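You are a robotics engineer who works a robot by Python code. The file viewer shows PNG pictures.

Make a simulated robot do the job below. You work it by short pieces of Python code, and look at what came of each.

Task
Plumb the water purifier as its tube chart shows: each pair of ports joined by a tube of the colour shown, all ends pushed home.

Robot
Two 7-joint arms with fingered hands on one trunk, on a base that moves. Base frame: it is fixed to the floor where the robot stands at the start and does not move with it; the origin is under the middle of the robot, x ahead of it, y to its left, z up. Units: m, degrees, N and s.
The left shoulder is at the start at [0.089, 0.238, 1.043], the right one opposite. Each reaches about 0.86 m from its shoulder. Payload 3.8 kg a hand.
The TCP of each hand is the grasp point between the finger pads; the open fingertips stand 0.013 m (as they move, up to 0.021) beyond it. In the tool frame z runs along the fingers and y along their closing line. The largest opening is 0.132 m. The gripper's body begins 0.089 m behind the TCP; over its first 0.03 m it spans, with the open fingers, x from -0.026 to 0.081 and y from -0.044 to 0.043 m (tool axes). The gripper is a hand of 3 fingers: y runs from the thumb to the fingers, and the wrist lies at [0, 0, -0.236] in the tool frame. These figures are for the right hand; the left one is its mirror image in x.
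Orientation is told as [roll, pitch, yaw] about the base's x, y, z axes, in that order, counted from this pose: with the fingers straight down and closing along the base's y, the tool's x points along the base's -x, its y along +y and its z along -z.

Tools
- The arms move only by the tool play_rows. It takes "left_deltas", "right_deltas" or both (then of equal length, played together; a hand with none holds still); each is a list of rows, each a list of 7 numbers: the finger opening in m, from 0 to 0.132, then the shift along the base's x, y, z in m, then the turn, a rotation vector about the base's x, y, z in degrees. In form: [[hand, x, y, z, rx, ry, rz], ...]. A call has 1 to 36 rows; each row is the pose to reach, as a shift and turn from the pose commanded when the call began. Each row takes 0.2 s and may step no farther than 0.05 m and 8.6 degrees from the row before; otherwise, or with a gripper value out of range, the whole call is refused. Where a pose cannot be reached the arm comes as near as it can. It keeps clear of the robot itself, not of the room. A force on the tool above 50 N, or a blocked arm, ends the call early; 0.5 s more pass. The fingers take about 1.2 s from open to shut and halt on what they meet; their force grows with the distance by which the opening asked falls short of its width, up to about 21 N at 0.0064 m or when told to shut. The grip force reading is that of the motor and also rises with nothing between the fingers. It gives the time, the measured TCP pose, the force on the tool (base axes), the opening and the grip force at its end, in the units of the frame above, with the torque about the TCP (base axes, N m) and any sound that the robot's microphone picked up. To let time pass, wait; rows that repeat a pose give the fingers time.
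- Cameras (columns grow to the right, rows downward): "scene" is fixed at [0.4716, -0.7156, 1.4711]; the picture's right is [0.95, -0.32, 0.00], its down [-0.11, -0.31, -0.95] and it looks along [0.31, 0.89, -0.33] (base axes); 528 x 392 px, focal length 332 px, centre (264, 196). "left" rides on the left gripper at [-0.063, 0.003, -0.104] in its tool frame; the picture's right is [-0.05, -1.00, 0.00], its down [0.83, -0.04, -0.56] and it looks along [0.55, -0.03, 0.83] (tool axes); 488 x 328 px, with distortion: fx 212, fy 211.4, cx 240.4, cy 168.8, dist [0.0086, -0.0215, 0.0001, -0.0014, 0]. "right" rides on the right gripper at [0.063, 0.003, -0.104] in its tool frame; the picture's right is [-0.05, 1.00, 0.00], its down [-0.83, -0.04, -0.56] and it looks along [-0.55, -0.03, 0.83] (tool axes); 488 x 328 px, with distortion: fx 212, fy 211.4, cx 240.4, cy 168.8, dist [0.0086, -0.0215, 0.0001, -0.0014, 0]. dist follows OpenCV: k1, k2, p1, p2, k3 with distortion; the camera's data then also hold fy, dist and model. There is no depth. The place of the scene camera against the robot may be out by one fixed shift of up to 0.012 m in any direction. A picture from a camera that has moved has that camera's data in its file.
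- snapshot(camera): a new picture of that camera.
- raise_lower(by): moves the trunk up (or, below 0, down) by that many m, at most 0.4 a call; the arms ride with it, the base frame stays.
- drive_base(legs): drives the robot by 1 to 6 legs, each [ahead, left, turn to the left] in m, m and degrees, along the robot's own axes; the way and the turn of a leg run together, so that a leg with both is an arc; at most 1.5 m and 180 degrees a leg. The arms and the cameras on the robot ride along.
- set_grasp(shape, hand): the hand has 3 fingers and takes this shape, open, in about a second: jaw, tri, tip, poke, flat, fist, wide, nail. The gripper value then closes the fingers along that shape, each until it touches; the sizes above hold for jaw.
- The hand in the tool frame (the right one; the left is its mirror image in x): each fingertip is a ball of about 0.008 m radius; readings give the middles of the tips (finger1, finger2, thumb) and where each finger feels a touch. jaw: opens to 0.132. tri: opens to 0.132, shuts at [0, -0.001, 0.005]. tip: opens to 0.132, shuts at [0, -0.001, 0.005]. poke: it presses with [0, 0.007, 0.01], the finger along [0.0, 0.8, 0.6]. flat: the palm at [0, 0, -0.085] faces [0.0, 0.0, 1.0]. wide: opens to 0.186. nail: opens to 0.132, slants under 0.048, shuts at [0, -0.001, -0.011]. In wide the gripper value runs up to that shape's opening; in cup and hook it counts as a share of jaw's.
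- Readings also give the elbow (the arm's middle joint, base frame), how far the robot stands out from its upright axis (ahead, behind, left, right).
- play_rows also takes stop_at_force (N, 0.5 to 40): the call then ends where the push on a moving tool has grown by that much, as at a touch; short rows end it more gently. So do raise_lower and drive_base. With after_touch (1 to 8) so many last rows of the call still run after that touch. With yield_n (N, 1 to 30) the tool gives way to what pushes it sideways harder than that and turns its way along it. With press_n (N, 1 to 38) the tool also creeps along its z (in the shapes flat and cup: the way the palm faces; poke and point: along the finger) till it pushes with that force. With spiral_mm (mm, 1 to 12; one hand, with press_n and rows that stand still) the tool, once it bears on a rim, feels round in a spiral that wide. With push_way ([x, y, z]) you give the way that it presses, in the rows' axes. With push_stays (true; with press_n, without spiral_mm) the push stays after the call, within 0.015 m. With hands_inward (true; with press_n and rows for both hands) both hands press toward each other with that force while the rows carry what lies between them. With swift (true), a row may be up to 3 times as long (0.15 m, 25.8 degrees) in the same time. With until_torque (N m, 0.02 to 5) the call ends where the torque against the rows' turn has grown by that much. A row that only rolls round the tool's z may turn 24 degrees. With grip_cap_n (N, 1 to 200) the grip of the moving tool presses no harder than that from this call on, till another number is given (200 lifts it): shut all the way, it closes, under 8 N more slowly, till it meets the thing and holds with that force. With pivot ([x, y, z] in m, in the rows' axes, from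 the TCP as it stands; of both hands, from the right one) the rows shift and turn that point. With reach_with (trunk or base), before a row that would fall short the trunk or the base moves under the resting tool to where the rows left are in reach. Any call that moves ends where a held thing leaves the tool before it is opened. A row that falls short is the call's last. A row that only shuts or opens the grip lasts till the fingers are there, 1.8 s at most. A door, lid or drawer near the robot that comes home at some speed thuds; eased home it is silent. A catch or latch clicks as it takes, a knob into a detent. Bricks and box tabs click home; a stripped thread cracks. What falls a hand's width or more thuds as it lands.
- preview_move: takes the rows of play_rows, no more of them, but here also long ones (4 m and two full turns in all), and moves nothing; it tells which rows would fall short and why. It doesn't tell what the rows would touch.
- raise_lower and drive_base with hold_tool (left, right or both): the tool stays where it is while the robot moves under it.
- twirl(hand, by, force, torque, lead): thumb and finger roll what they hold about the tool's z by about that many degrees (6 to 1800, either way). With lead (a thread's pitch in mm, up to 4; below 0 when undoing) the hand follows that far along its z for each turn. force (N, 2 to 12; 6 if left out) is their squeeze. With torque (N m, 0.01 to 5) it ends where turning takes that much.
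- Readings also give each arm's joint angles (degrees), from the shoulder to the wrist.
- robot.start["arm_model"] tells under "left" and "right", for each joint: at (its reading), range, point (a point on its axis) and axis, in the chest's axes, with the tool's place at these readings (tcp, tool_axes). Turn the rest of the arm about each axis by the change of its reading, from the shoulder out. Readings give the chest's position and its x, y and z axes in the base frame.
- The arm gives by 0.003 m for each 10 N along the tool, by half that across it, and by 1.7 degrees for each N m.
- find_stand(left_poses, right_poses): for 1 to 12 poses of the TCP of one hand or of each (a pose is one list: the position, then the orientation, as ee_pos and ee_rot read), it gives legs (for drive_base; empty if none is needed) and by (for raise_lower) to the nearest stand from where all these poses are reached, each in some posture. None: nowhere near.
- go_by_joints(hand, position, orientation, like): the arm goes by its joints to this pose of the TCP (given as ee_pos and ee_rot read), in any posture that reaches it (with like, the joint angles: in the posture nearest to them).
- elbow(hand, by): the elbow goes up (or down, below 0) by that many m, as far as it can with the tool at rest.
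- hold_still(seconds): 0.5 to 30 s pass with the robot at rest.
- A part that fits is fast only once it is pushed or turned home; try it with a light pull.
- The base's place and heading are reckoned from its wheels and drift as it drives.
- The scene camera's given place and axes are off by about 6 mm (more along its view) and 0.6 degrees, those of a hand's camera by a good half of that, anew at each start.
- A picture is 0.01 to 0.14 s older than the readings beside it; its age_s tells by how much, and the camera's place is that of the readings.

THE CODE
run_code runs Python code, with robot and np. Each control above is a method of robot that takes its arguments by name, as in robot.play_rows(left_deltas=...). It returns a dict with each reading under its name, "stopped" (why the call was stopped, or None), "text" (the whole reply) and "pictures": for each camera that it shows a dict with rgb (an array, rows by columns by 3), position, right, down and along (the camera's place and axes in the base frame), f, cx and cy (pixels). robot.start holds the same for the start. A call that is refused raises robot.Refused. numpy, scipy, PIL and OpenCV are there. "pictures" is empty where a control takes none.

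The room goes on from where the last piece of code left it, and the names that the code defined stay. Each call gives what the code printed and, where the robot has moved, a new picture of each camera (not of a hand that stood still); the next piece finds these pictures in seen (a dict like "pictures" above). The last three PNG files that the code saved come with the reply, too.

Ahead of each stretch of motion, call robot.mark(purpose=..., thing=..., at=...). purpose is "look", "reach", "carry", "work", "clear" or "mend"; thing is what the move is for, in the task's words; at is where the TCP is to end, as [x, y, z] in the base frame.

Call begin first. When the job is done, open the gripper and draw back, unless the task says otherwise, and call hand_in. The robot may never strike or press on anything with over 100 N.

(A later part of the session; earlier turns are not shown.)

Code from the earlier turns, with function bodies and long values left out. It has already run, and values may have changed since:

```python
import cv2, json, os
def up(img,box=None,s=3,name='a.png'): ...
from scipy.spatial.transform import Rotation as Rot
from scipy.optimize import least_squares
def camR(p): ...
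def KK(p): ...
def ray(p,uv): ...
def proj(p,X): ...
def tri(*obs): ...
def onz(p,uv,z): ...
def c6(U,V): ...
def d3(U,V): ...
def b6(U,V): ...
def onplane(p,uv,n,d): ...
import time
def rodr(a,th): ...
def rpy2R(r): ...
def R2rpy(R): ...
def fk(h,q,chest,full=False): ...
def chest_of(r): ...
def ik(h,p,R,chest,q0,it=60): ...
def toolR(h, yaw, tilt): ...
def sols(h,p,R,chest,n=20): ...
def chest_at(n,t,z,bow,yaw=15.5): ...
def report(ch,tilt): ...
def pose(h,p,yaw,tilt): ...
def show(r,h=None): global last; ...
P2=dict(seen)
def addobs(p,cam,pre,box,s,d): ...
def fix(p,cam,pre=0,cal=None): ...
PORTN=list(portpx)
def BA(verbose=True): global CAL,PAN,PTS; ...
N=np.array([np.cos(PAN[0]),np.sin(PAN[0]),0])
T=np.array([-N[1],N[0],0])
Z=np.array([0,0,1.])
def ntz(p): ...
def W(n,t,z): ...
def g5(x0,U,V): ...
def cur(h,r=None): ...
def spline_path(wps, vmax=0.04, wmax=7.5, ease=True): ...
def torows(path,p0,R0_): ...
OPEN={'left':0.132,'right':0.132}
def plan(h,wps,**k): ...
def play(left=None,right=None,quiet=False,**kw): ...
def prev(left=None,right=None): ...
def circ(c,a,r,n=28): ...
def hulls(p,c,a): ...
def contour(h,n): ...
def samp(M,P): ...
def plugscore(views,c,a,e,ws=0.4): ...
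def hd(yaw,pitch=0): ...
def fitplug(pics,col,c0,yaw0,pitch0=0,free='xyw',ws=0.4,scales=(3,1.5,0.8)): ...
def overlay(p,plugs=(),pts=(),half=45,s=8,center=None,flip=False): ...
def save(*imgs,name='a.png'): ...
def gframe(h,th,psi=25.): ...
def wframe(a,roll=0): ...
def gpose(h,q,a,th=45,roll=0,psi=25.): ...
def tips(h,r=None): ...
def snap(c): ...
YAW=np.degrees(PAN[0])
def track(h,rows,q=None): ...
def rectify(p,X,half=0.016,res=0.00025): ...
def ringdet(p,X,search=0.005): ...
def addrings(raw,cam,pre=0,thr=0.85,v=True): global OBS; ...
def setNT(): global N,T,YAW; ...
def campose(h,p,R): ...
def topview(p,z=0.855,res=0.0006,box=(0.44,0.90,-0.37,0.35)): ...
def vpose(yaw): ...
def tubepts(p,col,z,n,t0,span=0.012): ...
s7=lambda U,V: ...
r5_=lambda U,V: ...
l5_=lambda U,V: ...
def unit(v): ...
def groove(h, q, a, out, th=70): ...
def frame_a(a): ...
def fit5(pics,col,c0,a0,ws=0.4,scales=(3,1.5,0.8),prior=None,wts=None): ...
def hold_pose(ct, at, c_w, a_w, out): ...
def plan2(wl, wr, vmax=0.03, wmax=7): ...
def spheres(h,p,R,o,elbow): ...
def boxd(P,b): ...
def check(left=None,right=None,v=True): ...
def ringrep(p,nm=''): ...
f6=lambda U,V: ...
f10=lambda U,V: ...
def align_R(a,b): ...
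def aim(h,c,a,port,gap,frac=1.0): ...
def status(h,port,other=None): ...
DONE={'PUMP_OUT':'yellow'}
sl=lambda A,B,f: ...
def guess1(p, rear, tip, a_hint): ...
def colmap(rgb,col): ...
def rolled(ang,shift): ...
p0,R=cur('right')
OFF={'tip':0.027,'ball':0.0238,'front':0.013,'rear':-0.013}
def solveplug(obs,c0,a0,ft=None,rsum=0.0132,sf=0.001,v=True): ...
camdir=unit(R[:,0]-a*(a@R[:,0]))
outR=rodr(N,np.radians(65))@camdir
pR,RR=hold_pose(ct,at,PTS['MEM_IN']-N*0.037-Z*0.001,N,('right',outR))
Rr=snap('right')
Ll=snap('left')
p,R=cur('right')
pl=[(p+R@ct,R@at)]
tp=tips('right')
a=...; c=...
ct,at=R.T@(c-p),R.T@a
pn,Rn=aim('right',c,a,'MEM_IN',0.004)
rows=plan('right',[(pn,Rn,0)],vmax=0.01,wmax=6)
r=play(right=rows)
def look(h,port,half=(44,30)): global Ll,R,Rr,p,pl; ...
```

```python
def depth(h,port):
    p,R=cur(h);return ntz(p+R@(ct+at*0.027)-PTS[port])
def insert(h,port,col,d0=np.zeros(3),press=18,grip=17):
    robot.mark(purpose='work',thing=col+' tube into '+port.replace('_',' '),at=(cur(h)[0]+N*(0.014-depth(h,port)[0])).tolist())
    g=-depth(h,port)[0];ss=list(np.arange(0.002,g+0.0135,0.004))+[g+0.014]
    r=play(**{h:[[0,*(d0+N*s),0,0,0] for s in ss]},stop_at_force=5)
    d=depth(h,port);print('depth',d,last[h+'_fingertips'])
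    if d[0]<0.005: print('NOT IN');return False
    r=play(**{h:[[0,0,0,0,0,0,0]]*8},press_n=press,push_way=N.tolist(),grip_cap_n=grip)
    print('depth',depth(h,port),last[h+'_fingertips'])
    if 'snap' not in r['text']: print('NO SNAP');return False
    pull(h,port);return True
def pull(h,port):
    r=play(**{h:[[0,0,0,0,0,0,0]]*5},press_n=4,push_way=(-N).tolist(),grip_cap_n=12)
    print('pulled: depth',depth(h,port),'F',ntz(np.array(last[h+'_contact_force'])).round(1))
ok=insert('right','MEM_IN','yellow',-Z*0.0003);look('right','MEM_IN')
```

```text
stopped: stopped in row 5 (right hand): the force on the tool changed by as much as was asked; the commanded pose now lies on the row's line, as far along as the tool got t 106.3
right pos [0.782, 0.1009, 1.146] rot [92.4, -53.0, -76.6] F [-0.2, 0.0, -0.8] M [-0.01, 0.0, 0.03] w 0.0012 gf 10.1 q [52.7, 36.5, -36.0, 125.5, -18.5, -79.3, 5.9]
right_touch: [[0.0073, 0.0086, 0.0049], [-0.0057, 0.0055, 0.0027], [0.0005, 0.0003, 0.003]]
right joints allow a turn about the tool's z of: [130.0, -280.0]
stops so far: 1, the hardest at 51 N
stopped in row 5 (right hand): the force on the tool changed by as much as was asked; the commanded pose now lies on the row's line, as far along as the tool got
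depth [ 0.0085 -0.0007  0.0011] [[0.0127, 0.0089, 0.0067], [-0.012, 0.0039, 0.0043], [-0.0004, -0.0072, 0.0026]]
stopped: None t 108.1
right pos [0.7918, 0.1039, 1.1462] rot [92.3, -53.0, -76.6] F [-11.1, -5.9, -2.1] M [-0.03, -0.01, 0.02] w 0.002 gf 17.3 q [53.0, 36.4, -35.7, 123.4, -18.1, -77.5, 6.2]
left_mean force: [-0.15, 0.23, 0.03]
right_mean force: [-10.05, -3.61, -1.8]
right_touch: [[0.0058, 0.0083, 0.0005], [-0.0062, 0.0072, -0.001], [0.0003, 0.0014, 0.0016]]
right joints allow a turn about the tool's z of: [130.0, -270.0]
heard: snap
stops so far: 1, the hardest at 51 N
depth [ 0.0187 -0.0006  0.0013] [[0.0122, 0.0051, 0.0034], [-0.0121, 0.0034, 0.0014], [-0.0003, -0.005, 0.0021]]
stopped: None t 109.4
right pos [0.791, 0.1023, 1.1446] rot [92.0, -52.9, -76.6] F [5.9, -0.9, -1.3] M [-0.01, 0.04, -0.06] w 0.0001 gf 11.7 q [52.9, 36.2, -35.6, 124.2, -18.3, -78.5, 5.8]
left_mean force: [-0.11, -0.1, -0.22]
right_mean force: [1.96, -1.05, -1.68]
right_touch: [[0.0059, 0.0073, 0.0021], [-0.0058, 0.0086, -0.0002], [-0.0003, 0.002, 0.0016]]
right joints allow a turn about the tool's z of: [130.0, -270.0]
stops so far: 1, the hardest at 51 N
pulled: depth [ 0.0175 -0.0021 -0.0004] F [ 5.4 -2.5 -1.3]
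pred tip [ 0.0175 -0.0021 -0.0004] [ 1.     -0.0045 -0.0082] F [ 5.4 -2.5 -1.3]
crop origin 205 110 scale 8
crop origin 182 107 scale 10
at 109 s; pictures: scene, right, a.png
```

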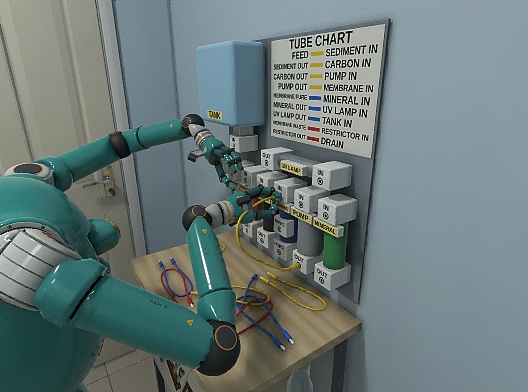

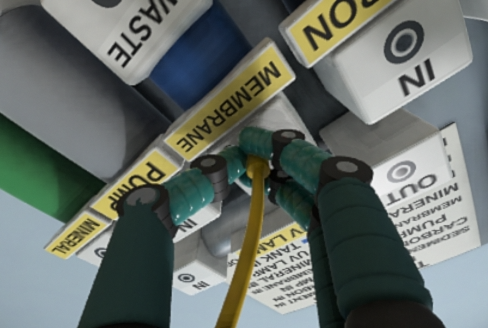

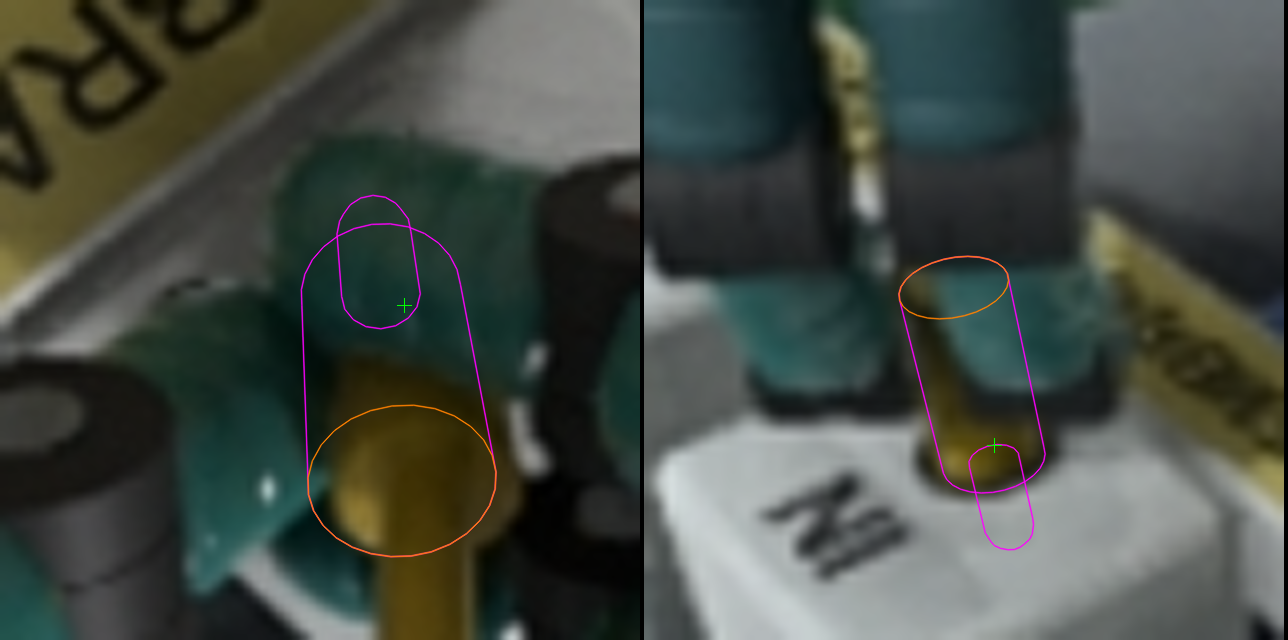

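```python
DONE['MEM_IN']='yellow'
print('elbows',ntz(np.array(last['right_elbow'])),ntz(np.array(last['left_elbow'])))
addrings(robot.snapshot(camera='left')['pictures']['left'],'left',thr=0.93,v=False)
BA();setNT()
p0,R=cur('right');pl0,Rl0=cur('left')
print(ntz(R[:,0]),ntz(R[:,1]))
aW=unit(W(0.45,0,-0.89));pw,Rw=groove('right',W(0.665,0.02,1.04),aW,-T,th=62)
p1=p0-N*0.03+R[:,0]*0.045;p2=W(0.67,0.0,1.10)
R2=rodr(R[:,2],np.radians(-80))@R;R2=align_R(R2[:,2],unit(W(0.85,0.25,-0.45)))@R2
pL=W(0.516,0.13,0.90);RL=vpose(YAW+90-12)
OPEN['left']=0.07;OPEN['right']=0.035
rowsL,rowsR=plan2([(W(0.68,0.10,1.16),sl(Rl0,RL,0.25),0.05),(W(0.58,0.20,1.03),sl(Rl0,RL,0.7),0.03),(pL,RL,0.02)],[(p1,R,0.035),(p2,R2,0.04),(pw-T*0.05,Rw,0.04)],vmax=0.035,wmax=8.3)
check(rowsL,rowsR);prev(left=rowsL,right=rowsR)
for o in track('right',rowsR)[::4]: print(o[0].round(0),o[1],o[2])
```

```text
elbows [ 0.4609 -0.3628  1.    ] [0.5079 0.4165 1.2444]
rms px 0.3144399692290744
{'scene': array([ 0.0011,  0.0082,  0.0144, -0.0063, -0.0003,  0.0033]), 'right': array([-0.0017, -0.0006, -0.0013, -0.003 ,  0.0003,  0.0008]), 'left': array([ 0.0008, -0.0001,  0.0006,  0.0042, -0.0007,  0.0009]), 'odo': array([0.0009, 0.0007, 0.006 ])}
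panel 15.855368561502281 0.8031439467717685
  big right RB2 [0.1693 0.8029]
  big right YD1 [ 0.8086 -0.4417]
  big right BA1 [ 0.9616 -0.1588]
  big right RB2 [-0.2379 -0.8604]
  big right PUMP_OUT [1.6009 0.4511]
  big left CAR_OUT [-0.1591  1.3266]
  big left MEM_PURE [0.0582 1.1911]
[ 0.0258  0.6027 -0.7976] [-0.0007  0.7979  0.6028]
left end q [ 82.  55. -74. 131. -98.  86.  82.] ok True min|j6| 57.0 {'tank': (0.025, 'wrist', 1)} {}
right end q [  81.   61.  -54.  123.   74.  -67. -105.] ok True min|j6| 67.0 {'low': (0.018, 'kn', 0)} {'low': (0.005, 'tip', 0)}
rows 21 hand-hand (0.061, 'tip', 'kn', 0) TCP dist max/end 0.262 0.262
21 rows: every row is in reach
left fingertips at the last pose, as now bent (base frame): [[0.416, 0.274, 0.895], [0.417, 0.25, 0.895], [0.503, 0.268, 0.896]]
right fingertips at the last pose, as now bent (base frame): [[0.645, 0.142, 1.034], [0.635, 0.161, 1.046], [0.648, 0.153, 1.045]]
[ 52.  36. -36. 124. -20. -79.   6.] True [ 0.461  -0.3594  0.994 ]
[ 51.  35. -43. 129. -22. -82.   1.] True [ 0.4552 -0.3572  0.9854]
[ 61.  43. -49. 135.  -4. -86. -21.] True [ 0.4821 -0.378   1.0422]
[ 75.  44. -54. 137.  18. -94. -42.] True [ 0.5177 -0.3615  1.1093]
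[ 79.  53. -53. 135.  44. -80. -67.] True [ 0.5067 -0.3963  1.1532]
[  81.   61.  -54.  123.   74.  -67. -105.] True [ 0.4875 -0.4257  1.1778]
at 109 s; pictures: scene
```

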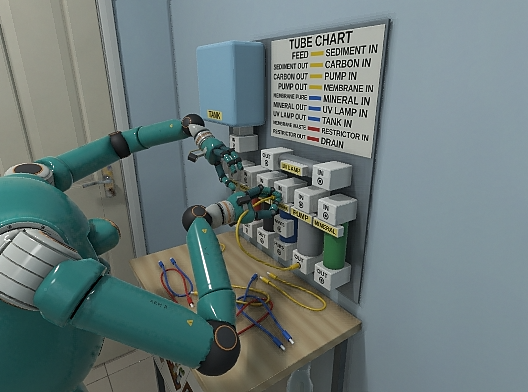

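```python
for k in PORTN: print(k,ntz(PTS[k]))
robot.mark(purpose='clear',thing='yellow tube at MEMBRANE IN',at=W(0.62,0.02,1.04).tolist())
r=play(right=[[0.018,*(-N*0.002),0,0,0],[0.032,*(-N*0.007),0,0,0]])
p0,R=cur('right');p1=p0-N*0.028+R[:,0]*0.045
pw,Rw=groove('right',W(0.625,0.02,1.04),aW,-T,th=62)
rowsL,rowsR=plan2([(W(0.68,0.10,1.16),sl(Rl0,RL,0.25),0.05),(W(0.58,0.20,1.03),sl(Rl0,RL,0.7),0.03),(pL,RL,0.018)],[(p1,R,0.035),(W(0.66,-0.01,1.09),R2,0.04),(pw,Rw,0.04)],vmax=0.035,wmax=8.3)
check(rowsL,rowsR)
robot.mark(purpose='reach',thing='red tube',at=W(0.516,0.13,0.85).tolist())
r=play(left=rowsL,right=rowsR)
```

```text
FEED [0.8031 0.2552 1.1497]
SED_IN [0.8031 0.165  1.1481]
RES_IN [0.8031 0.0719 1.1521]
CAR_IN [ 0.8031 -0.0211  1.1508]
MEM_IN [ 0.8031 -0.1118  1.1493]
PUMP_IN [ 0.8031 -0.2016  1.1496]
MIN_IN [ 0.8031 -0.2919  1.1503]
DRAIN [0.8031 0.2551 0.9703]
SED_OUT [0.8031 0.1591 0.9698]
RES_OUT [0.8031 0.0682 0.9698]
CAR_OUT [ 0.8031 -0.0215  0.9702]
MEM_PURE [ 0.8031 -0.1113  0.97  ]
PUMP_OUT [ 0.8031 -0.2014  0.9697]
MIN_OUT [ 0.8031 -0.2915  0.9698]
MEM_WASTE [ 0.8031 -0.1111  1.0453]
UV_OUT [ 0.8031 -0.0459  1.231 ]
UV_IN [ 0.8031 -0.2672  1.2296]
TANK_IN [0.8031 0.139  1.2509]
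stopped: None t 110.3
right pos [0.788, 0.0961, 1.1414] rot [91.3, -53.0, -76.5] F [6.6, -3.6, -4.9] M [-0.01, 0.0, -0.05] w 0.0295 gf 0.1 q [52.2, 36.4, -35.6, 125.4, -18.5, -79.6, 5.6]
right_touch: [[0.0059, 0.0178, 0.0042], [-0.0066, 0.0196, 0.0045], -]
right joints allow a turn about the tool's z of: [130.0, -280.0]
stops so far: 1, the hardest at 51 N
left end q [ 82.  55. -74. 132. -98.  86.  82.] ok True min|j6| 57.0 {'tank': (0.024, 'wrist', 1)} {}
right end q [ 83.  52. -55. 128.  68. -74. -92.] ok True min|j6| 74.0 {'low': (0.022, 'kn', 0)} {'low': (0.01, 'tip', 0)}
rows 21 hand-hand (0.065, 'tip', 'kn', 0) TCP dist max/end 0.229 0.212
stopped: None t 115.1
left pos [0.4593, 0.2669, 0.9006] rot [-0.2, 0.2, 93.8] F [-0.8, 0.0, -0.7] M [0.01, 0.0, 0.01] w 0.0221 gf 1.6 q [81.4, 55.3, -73.3, 131.7, -98.4, 86.0, 81.4]
right pos [0.5872, 0.1916, 1.049] rot [-28.6, -25.0, 119.0] F [0.1, -0.2, 0.6] M [0.02, 0.01, -0.01] w 0.0391 gf 0.0 q [82.9, 50.0, -53.1, 127.4, 69.3, -75.6, -92.6]
left joints allow a turn about the tool's z of: [250.0, -90.0]
right joints allow a turn about the tool's z of: [280.0, -80.0]
stops so far: 1, the hardest at 51 N
at 115 s; pictures: scene, right, left
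```

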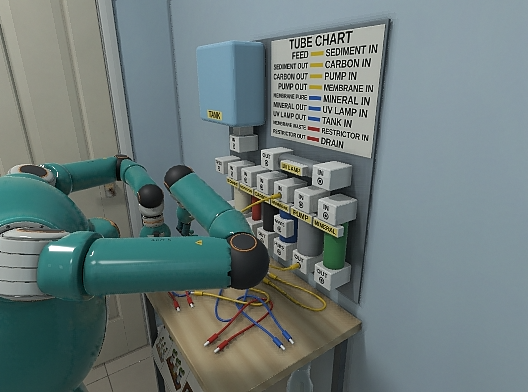

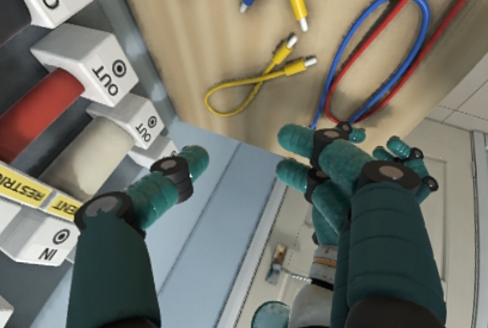

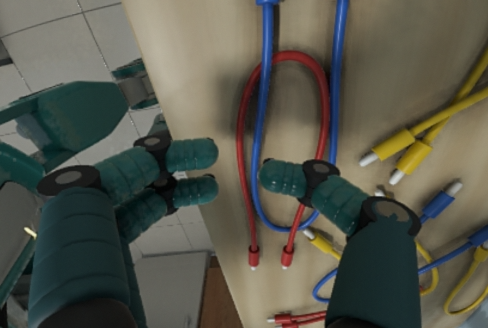

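```python
P16=dict(seen);Sc=fix(P16['scene'],'scene');Ll=fix(P16['left'],'left')
hm=lambda k:(PTS[k]-N*0.013,N)
save(overlay(Sc,[hm('PUMP_OUT')],half=16,s=16),overlay(Sc,[hm('MEM_IN')],half=16,s=16),name='b.png')
def grid_top(p,n,t,half=0.06,z=0.854,res=0.0002):
    o=topview(p,z,res,(n-half,n+half,t-half,t+half))
    for k in np.arange(-half,half+1e-6,0.01):
        x=int((half-k)/res);cv2.putText(o,'%.2f'%(t+k),(x-16,o.shape[0]-6),0,0.38,(0,0,0),1);cv2.putText(o,'%.2f'%(n+k),(o.shape[1]-36,x+4),0,0.38,(0,0,0),1)
        for j in np.arange(-half,half+1e-6,0.01): cv2.circle(o,(x,int((half-j)/res)),1,(0,255,0),-1)
    return o
save(grid_top(Ll,0.53,0.13),grid_top(fix(P2['left'],'left'),0.53,0.13))
```

```text
crop origin 279 250 scale 16
crop origin 260 180 scale 16
at 115 s; pictures: b.png, a.png
```

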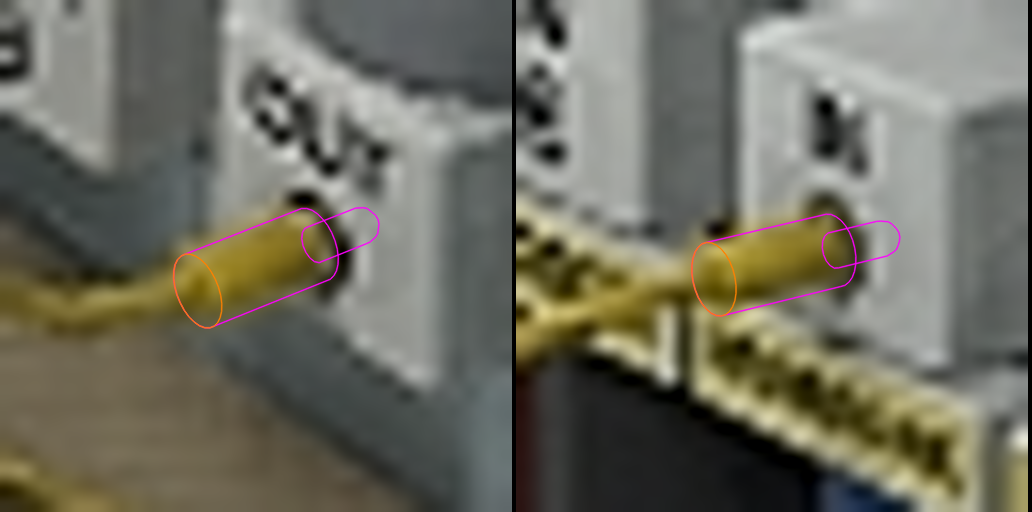

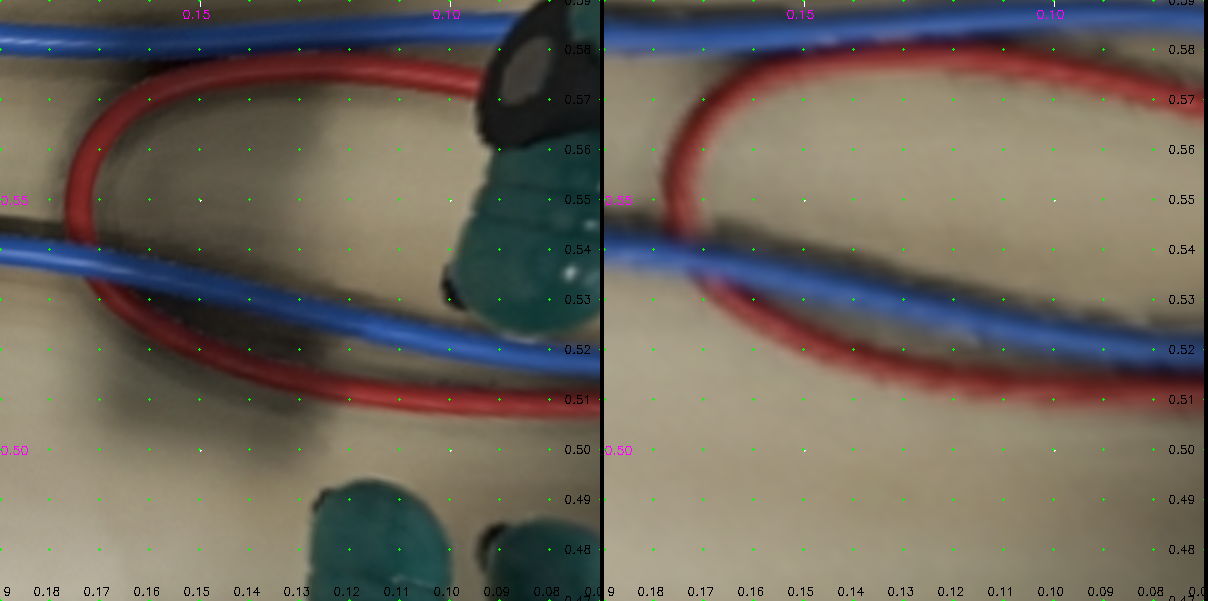

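```python
def table_pick(h,n,t,yaw,opening=0.02,z0=0.872,via=()):
    RL=vpose(YAW+yaw);g=W(n,t,z0)
    robot.mark(purpose='reach',thing=THING,at=W(n,t,0.847).tolist())
    rows=plan(h,list(via)+[(g+Z*0.018,RL,opening),(g,RL,opening)],vmax=0.03,wmax=8.3)
    check(**{h:rows});return play(**{h:rows})
def touch_down(h,opening,shift=np.zeros(3)):
    z=cur(h)[0][2];zs=list(np.arange(0.006,z-0.8535,0.006))+[z-0.852,z-0.849,z-0.846,z-0.843]
    rows=[[opening,*(shift*min(1,(i+1)/2)-Z*s),0,0,0] for i,s in enumerate(zs)]
    r=play(**{h:rows},stop_at_force=2.5);print([ntz(t) for t in tips(h)]);return r
THING='red tube'
table_pick('left',0.561,0.169,-3,0.022)
Ll=snap('left');tp=tips('left')
save(overlay(Ll,[],[np.r_[t[:2],0.858] for t in tp],half=90,s=5,center=(240,140)))
```

```text
left end q [ 81.  61. -78. 124. -99.  80. -12.] ok True min|j6| 80.0 {'table': (0.022, 'kn', 11)} {'table': (0.009, 'tip', 11)}
rows 12 hand-hand (0.067, 'body', 'kn', 0) TCP dist max/end 0.236 0.236
stopped: None t 117.9
left pos [0.4929, 0.3158, 0.8727] rot [0.1, 0.3, 12.9] F [0.2, 0.1, -0.4] M [0.03, 0.04, -0.01] w 0.021 gf 0.0 q [80.8, 60.5, -77.6, 123.8, -99.1, 80.2, -11.7]
left joints allow a turn about the tool's z of: [160.0, -190.0]
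stops so far: 1, the hardest at 51 N
crop origin 150 50 scale 5
at 118 s; pictures: scene, left, a.png
```

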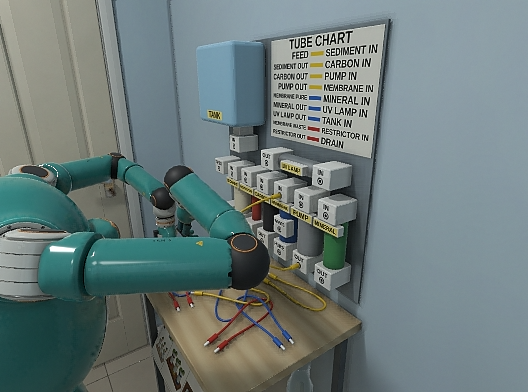

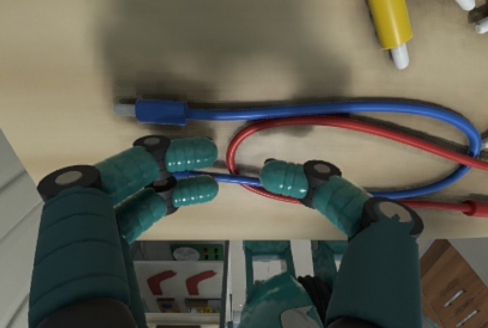

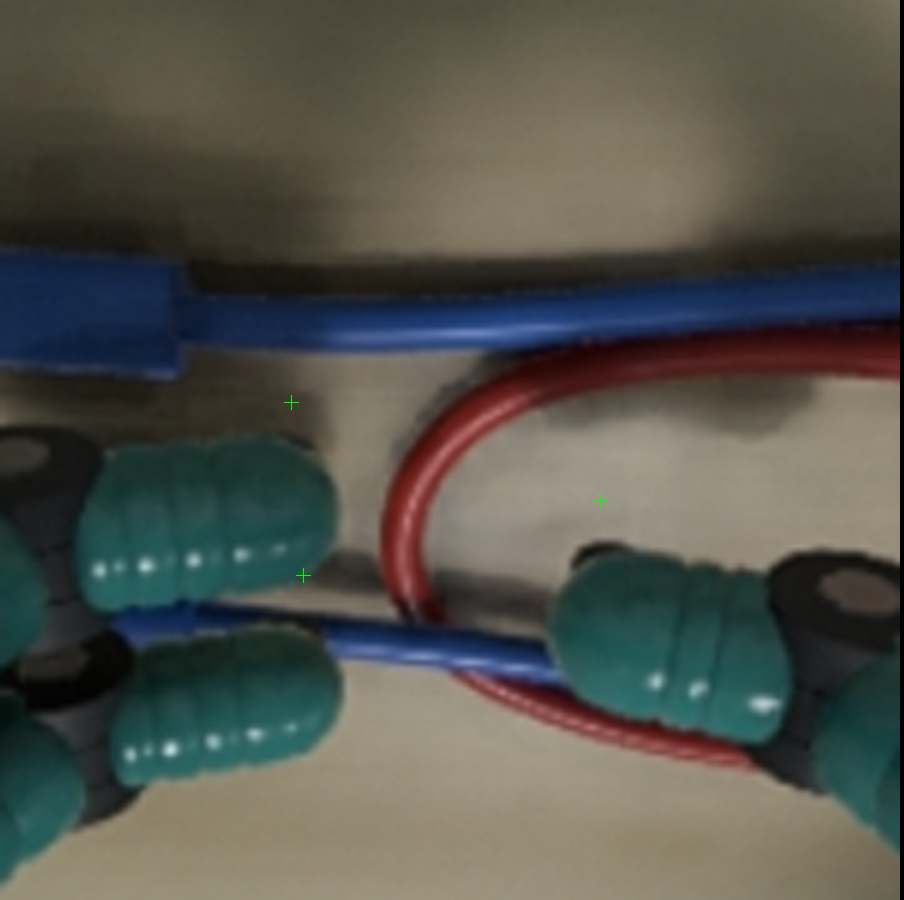

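```python
r=touch_down('left',0.018,-N*0.001)
Ll=snap('left');save(overlay(Ll,[],tips('left'),half=90,s=5,center=(240,165)))
```

```text
stopped: stopped in row 7 (left hand): the force on the tool changed by as much as was asked; the commanded pose now lies on the row's line, as far along as the tool got t 120.0
left pos [0.4908, 0.3142, 0.8469] rot [0.1, 0.3, 13.2] F [-0.1, 0.1, 2.3] M [0.02, 0.03, -0.01] w 0.0182 gf 0.2 q [78.2, 59.0, -79.2, 122.6, -102.8, 78.7, -11.3]
left_touch: [[-0.0123, 0.0156, -0.0023], [0.0105, 0.0172, -0.003], [-0.0003, -0.0174, -0.0024]]
left joints allow a turn about the tool's z of: [160.0, -190.0]
stops so far: 1, the hardest at 51 N
stopped in row 7 (left hand): the force on the tool changed by as much as was asked; the commanded pose now lies on the row's line, as far along as the tool got
[array([0.5709, 0.1839, 0.8578]), array([0.5466, 0.1865, 0.8581]), array([0.5573, 0.1495, 0.8586])]
crop origin 150 75 scale 5
at 120 s; pictures: scene, left, a.png
```

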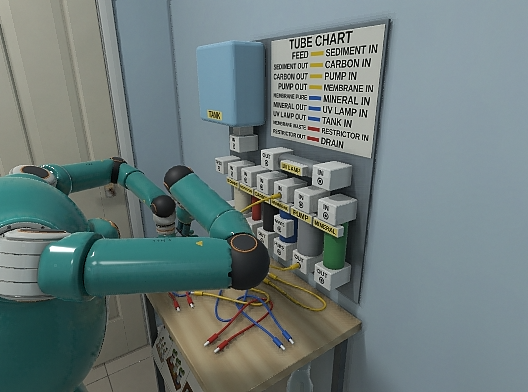

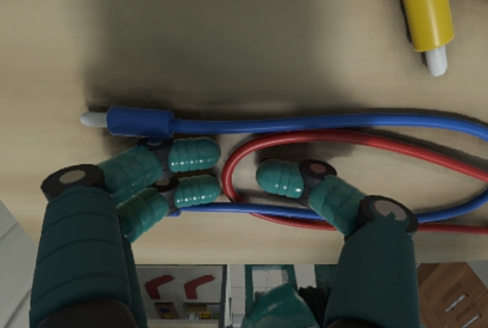

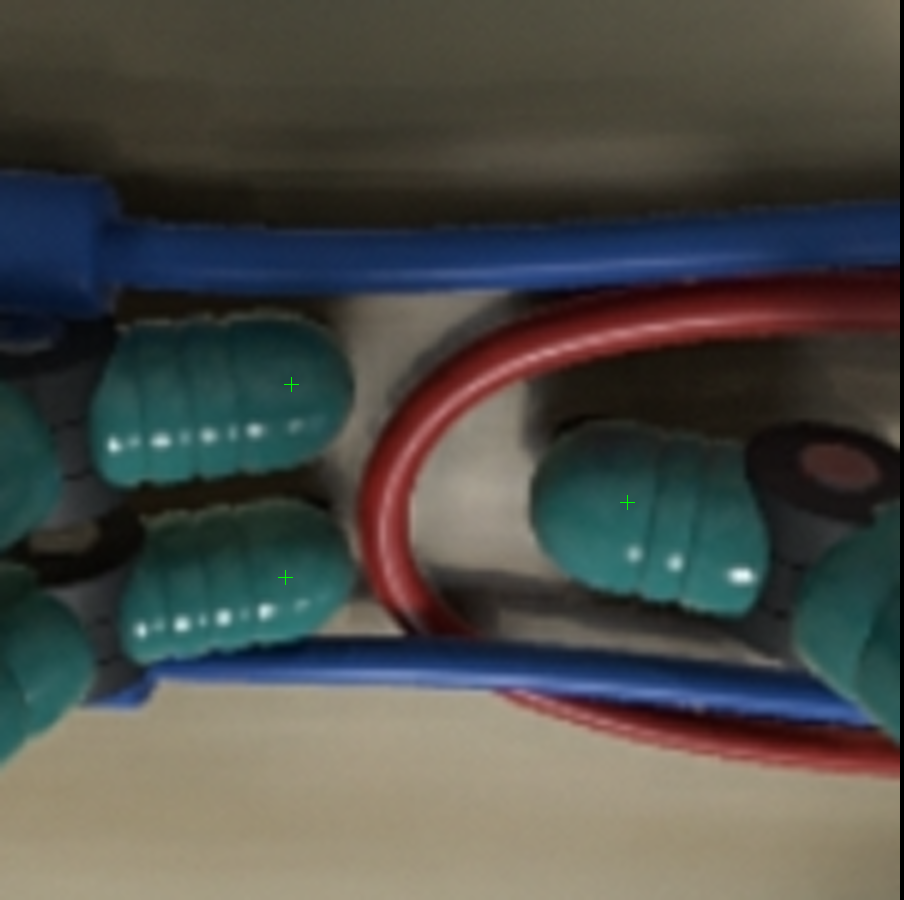

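```python
def nail_close(h):
    r=play(**{h:[[0,0,0,0,0,0,0]]*2},press_n=3,grip_cap_n=6);print(r[h+'_fingertips'])
nail_close('left')
p0,R=cur('left')
robot.mark(purpose='carry',thing='red tube',at=W(0.585,0.15,0.97).tolist())
rows=[[0,0,0,z,0,0,0] for z in (0.006,0.014,0.023)]
rest=spline_path([(p0+Z*0.023,R,0),(W(0.59,0.15,0.97),R,0)],vmax=0.016,ease=False)
r=play(left=rows+torows(rest,p0,R));print(r['left_fingertips'])
```

```text
stopped: None t 121.0
left pos [0.491, 0.3146, 0.8471] rot [0.1, 0.3, 13.1] F [-0.3, 0.7, 4.4] M [0.02, 0.06, -0.05] w 0.0012 gf 0.0 q [78.2, 59.1, -79.2, 122.6, -102.8, 78.7, -11.4]
left_mean force: [-0.68, 0.92, 2.64]
left_touch: [-, [0.0109, 0.0095, -0.0037], [0.0004, -0.0107, -0.0027]]
right_mean force: [-0.1, 0.16, 0.43]
left joints allow a turn about the tool's z of: [160.0, -190.0]
stops so far: 1, the hardest at 51 N
[[-0.0122, 0.007, -0.0108], [0.0113, 0.0091, -0.0091], [0.0007, -0.0115, -0.0123]]
stopped: None t 123.5
left pos [0.5274, 0.3054, 0.968] rot [0.1, 0.3, 13.1] F [0.3, -0.4, -0.2] M [0.03, 0.04, -0.01] w 0.0 gf 5.9 q [90.4, 59.6, -70.0, 118.2, -85.9, 88.9, -14.7]
left joints allow a turn about the tool's z of: [150.0, -190.0]
stops so far: 1, the hardest at 51 N
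[[-0.0127, 0.0039, -0.0095], [0.0122, 0.0049, -0.0106], [-0.0001, -0.0102, -0.0115]]
at 124 s; pictures: scene, left
```

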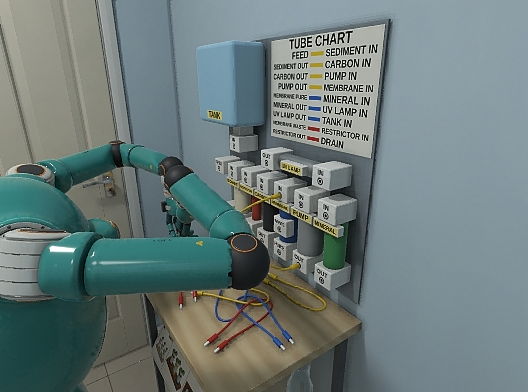

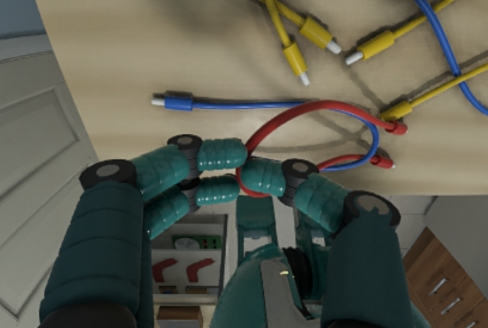

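```python
Rr=snap('right');up(Rr['rgb'][::-1,::-1],(0,130,260,328),5,'a.png');up(seen['left']['rgb'],(130,60,430,230),4,'b.png')
```

```text
at 125 s; pictures: a.png, b.png
```

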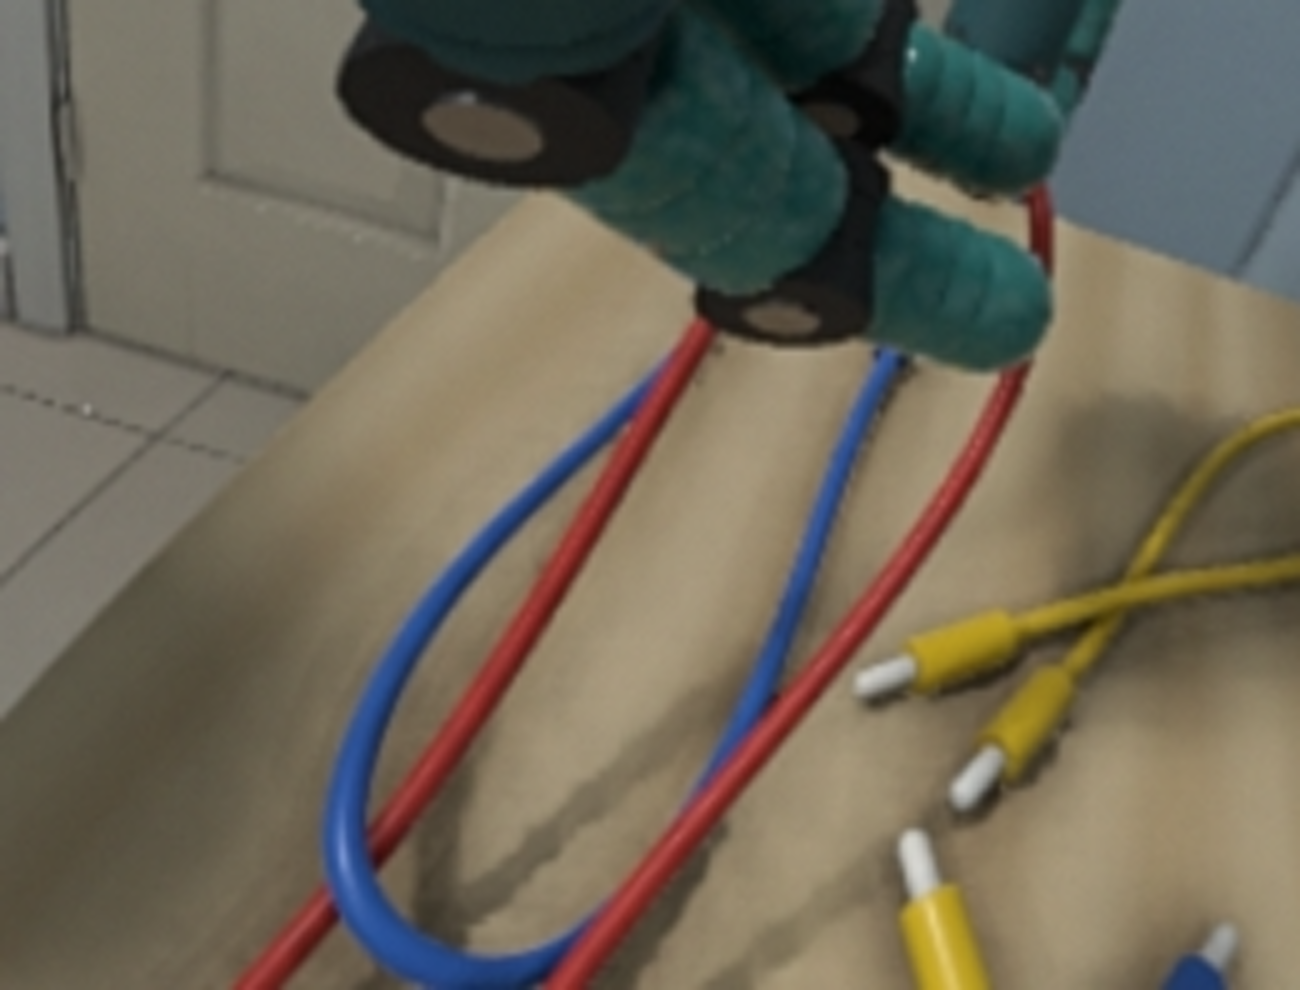

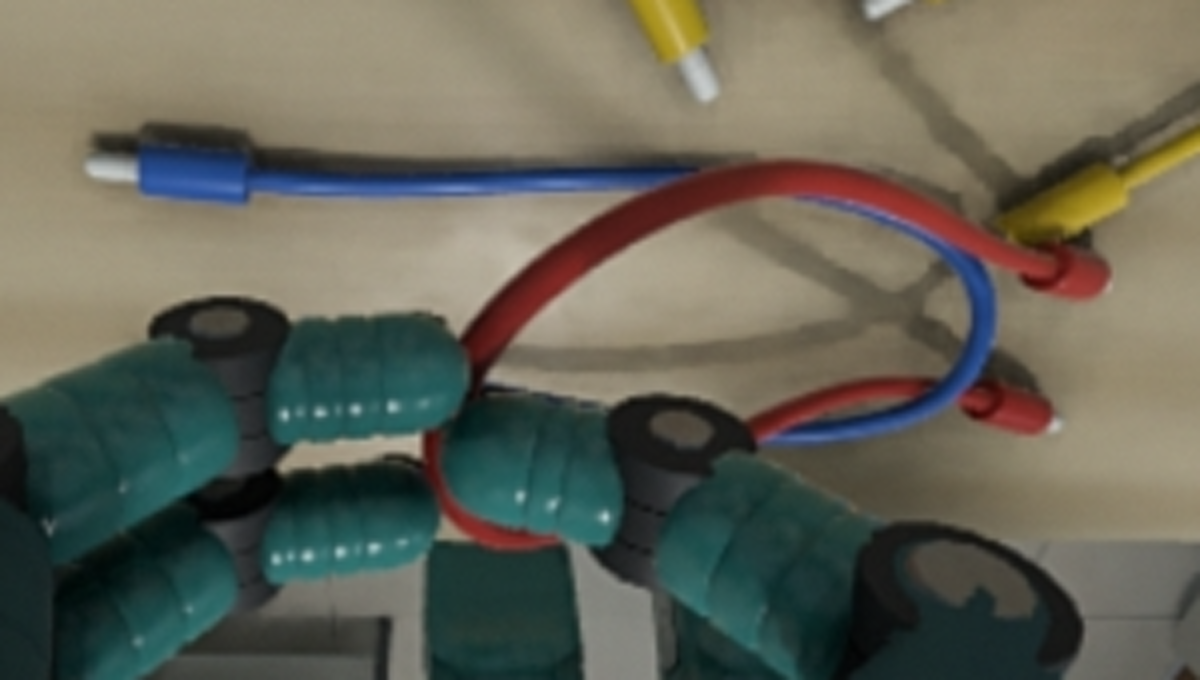

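```python
p0,R=cur('left')
HL=rodr(N,np.radians(-42))@vpose(YAW+180)
wps=[(W(0.59,0.16,1.06),vpose(YAW+15),0),(W(0.585,0.18,1.13),rodr(N,np.radians(-15))@vpose(YAW+95),0),(W(0.60,0.15,1.18),HL,0)]
rows=plan('left',wps,vmax=0.02,wmax=8.3);check(rows);prev(left=rows)
robot.mark(purpose='carry',thing='red tube',at=W(0.60,0.15,1.18).tolist())
r=play(left=rows);print(r['left_fingertips'])
```

```text
left end q [105.  86. -71. 110. -40.  67. 136.] ok True min|j6| 67.0 {} {}
rows 27 hand-hand (0.048, 'kn', 'tip', 0) TCP dist max/end 0.183 0.183
27 rows: left hand would fall short: row 27 (row 27: joint 6, 7 at its end (1 is at the shoulder); short by 0.001 m and 21.0 degrees; another posture of the arm reaches the last pose; with reach_with the robot looks for a place from which the rows are in reach)
left fingertips at the last pose, as now bent (base frame): [[0.524, 0.309, 1.191], [0.548, 0.314, 1.192], [0.533, 0.323, 1.182]]
stopped: None t 130.9
left pos [0.5385, 0.3085, 1.181] rot [42.3, -0.2, -164.2] F [-0.2, -0.3, -0.6] M [-0.02, -0.03, -0.03] w 0.0 gf 6.4 q [104.3, 85.9, -70.3, 109.7, -39.4, 67.7, 136.0]
left joints allow a turn about the tool's z of: [330.0, -40.0]
stops so far: 1, the hardest at 51 N
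[[-0.0127, 0.0039, -0.0095], [0.0125, 0.0073, -0.0097], [0.0, -0.0091, -0.0107]]
at 131 s; pictures: scene, left
```

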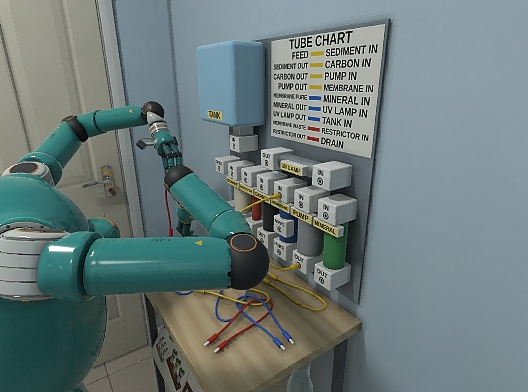

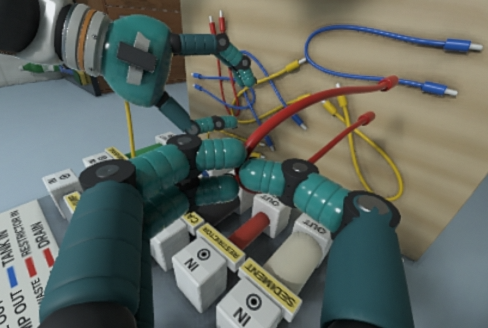

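```python
def lock(p,thr=0.88,v=True):
    # nudge a picture's pose so that the port rings it shows agree with their known places
    obs=[(k,ringdet(p,PTS[k])) for k in PORTN];obs=[(k,d[0]) for k,d in obs if d and d[1]>thr]
    if not obs: return p
    def ap(x):
        R=camR(p)@Rot.from_rotvec(x[3:]*0.004).as_matrix();q=dict(p);q.update(position=p['position']+x[:3]*0.001,right=R[:,0],down=R[:,1],along=R[:,2]);return q
    s=least_squares(lambda x:np.r_[(proj(ap(x),[PTS[k] for k,_ in obs])-np.array([u for _,u in obs])).ravel()/0.5,x],np.zeros(6),loss='soft_l1')
    if v: print('lock',len(obs),s.x.round(1))
    return ap(s.x)
time.sleep(1.5)
Rr=snap('right');Ll=snap('left')
up(Rr['rgb'],(220,100,440,300),4,'a.png');up(Ll['rgb'],(290,50,420,170),6,'b.png')
```

```text
at 132 s; pictures: a.png, b.png
```

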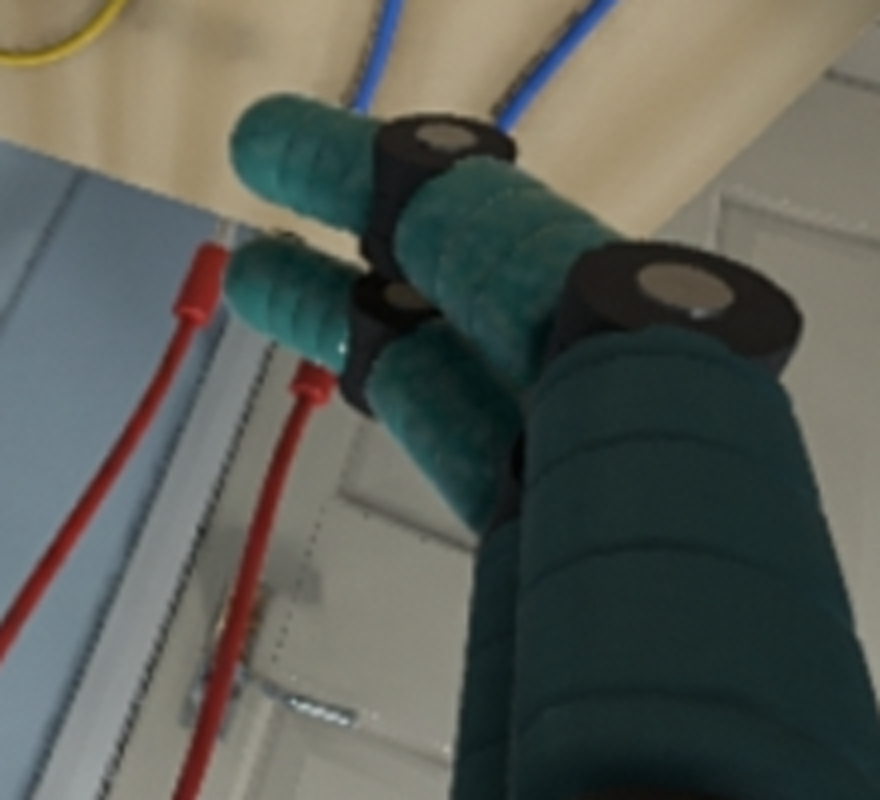

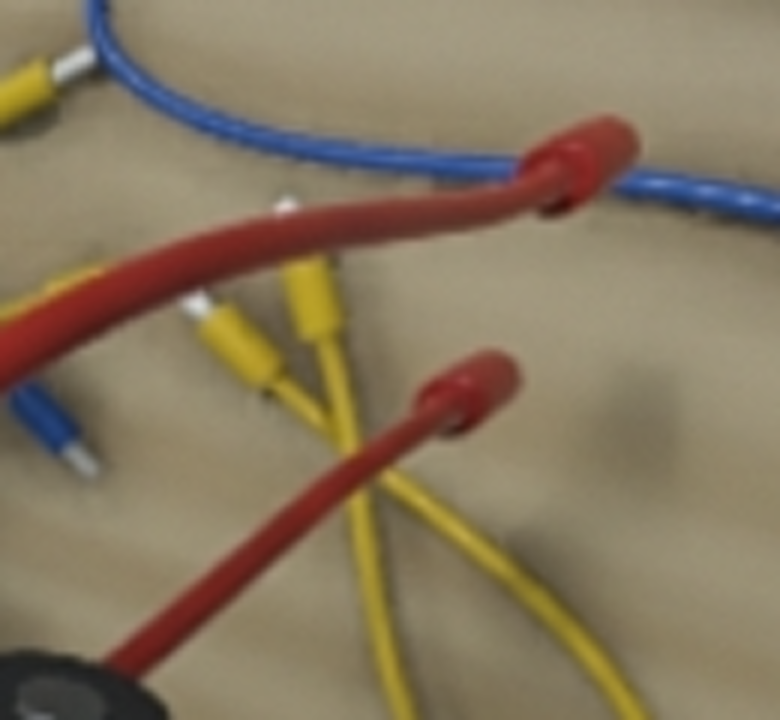

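```python
def two(pa,ra,fa,pb,rb,fb,col):
    r_=tri((pa,ra),(pb,rb));f_=tri((pa,fa),(pb,fb))
    c,a,s=fit5([pa,pb],col,(r_[0]+f_[0])/2,unit(f_[0]-r_[0]),scales=(1.5,0.8),ws=0.2)
    print('tri err',r_[1],f_[1],'len',np.linalg.norm(f_[0]-r_[0]).round(4),'c',ntz(c),'a',ntz(a),s);return c,a
cA,aA=two(Rr,(220+192/4,100+312/4),(220+213/4,100+248/4),Ll,(290+447/6,50+405/6),(290+492/6,50+378/6),'red')
print('other',ntz(tri((Rr,(220+310/4,100+392/4)),(Ll,(290+555/6,50+180/6)))[0]))
save(overlay(Rr,[(cA,aA)],half=22,s=10),overlay(Ll,[(cA,aA)],half=22,s=10))
pg,Rg=groove('right',cA-aA*0.003,aA,-T,th=62)
check(None,plan('right',[(pg,Rg,0.03)]));prev(right=plan('right',[(pg,Rg,0.03)]))
```

```text
tri err [0.0001, 0.0001] [0.001, 0.001] len 0.0261 c [0.6157 0.1677 0.9745] a [ 0.0574 -0.0149 -0.9982] 0.385
other [0.5728 0.1719 0.9943]
crop origin 248 149 scale 10
crop origin 345 93 scale 10
right end q [ 87.  23. -60.  95.  79. -75. -95.] ok True min|j6| 75.0 {} {}
rows 5 hand-hand (0.02, 'tip', 'body', 4) TCP dist max/end 0.201 0.201
5 rows: every row is in reach
right fingertips at the last pose, as now bent (base frame): [[0.524, 0.312, 0.97], [0.517, 0.332, 0.981], [0.575, 0.337, 0.98]]
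at 132 s; pictures: scene, a.png
```

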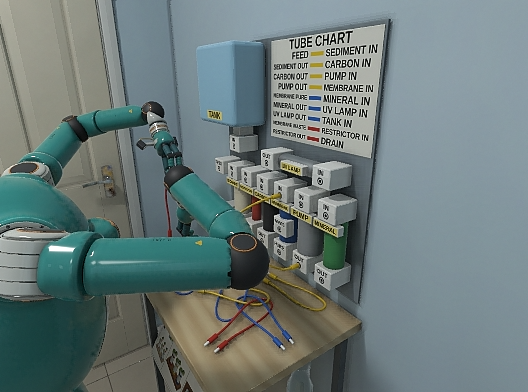

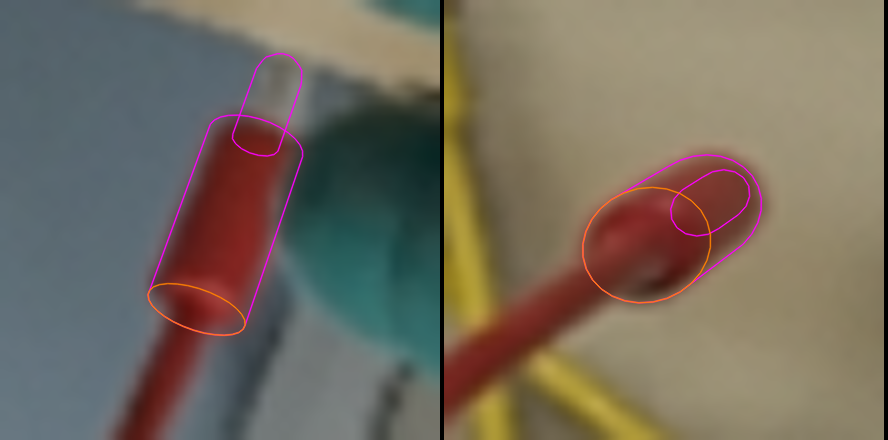

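```python
def side(a,out): return unit(out-a*(a@out))
def pregrasp(h,c,a,out,th=62,d=0.025,via=()):
    pg,Rg=groove(h,c-a*0.003,a,out,th=th)
    robot.mark(purpose='reach',thing='end of the '+THING,at=pg.tolist())
    rows=plan(h,list(via)+[(pg+side(a,out)*d,Rg,0.03)],vmax=0.03);check(**{h:rows});return play(**{h:rows})
def refit(h,c,a,col,both=True):
    global Rr,Ll
    Rr=snap('right');Ll=snap('left');own,oth=(Rr,Ll) if h=='right' else (Ll,Rr)
    c2,a2,s=fit5([own,oth] if both else [own],col,c,a,scales=(3,1.5,0.8),ws=0.25)
    print('moved',ntz(c2-c),'a',ntz(a2),s)
    save(overlay(own,[(c2,a2)],half=36,s=7),overlay(oth,[(c2,a2)],half=25,s=10));return c2,a2
outA=unit(-T+N*0.5)
pregrasp('right',cA,aA,outA)
cA,aA=refit('right',cA,aA,'red')
```

```text
right end q [  90.   23.  -60.   81.   95.  -80. -133.] ok True min|j6| 74.0 {} {}
rows 6 hand-hand (0.04, 'tip', 'body', 5) TCP dist max/end 0.2 0.2
stopped: None t 133.3
right pos [0.5657, 0.3103, 0.9839] rot [-2.8, -25.5, 134.0] F [0.6, -1.2, 0.3] M [0.0, 0.01, 0.01] w 0.0312 gf 0.0 q [89.4, 22.4, -59.0, 81.0, 94.7, -80.8, -133.5]
right joints allow a turn about the tool's z of: [310.0, -30.0]
stops so far: 1, the hardest at 51 N
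moved [-0.0003 -0.0002  0.0004] a [ 0.0157  0.0379 -0.9992] 0.348
crop origin 209 135 scale 7
crop origin 342 90 scale 10
at 133 s; pictures: scene, right, a.png
```

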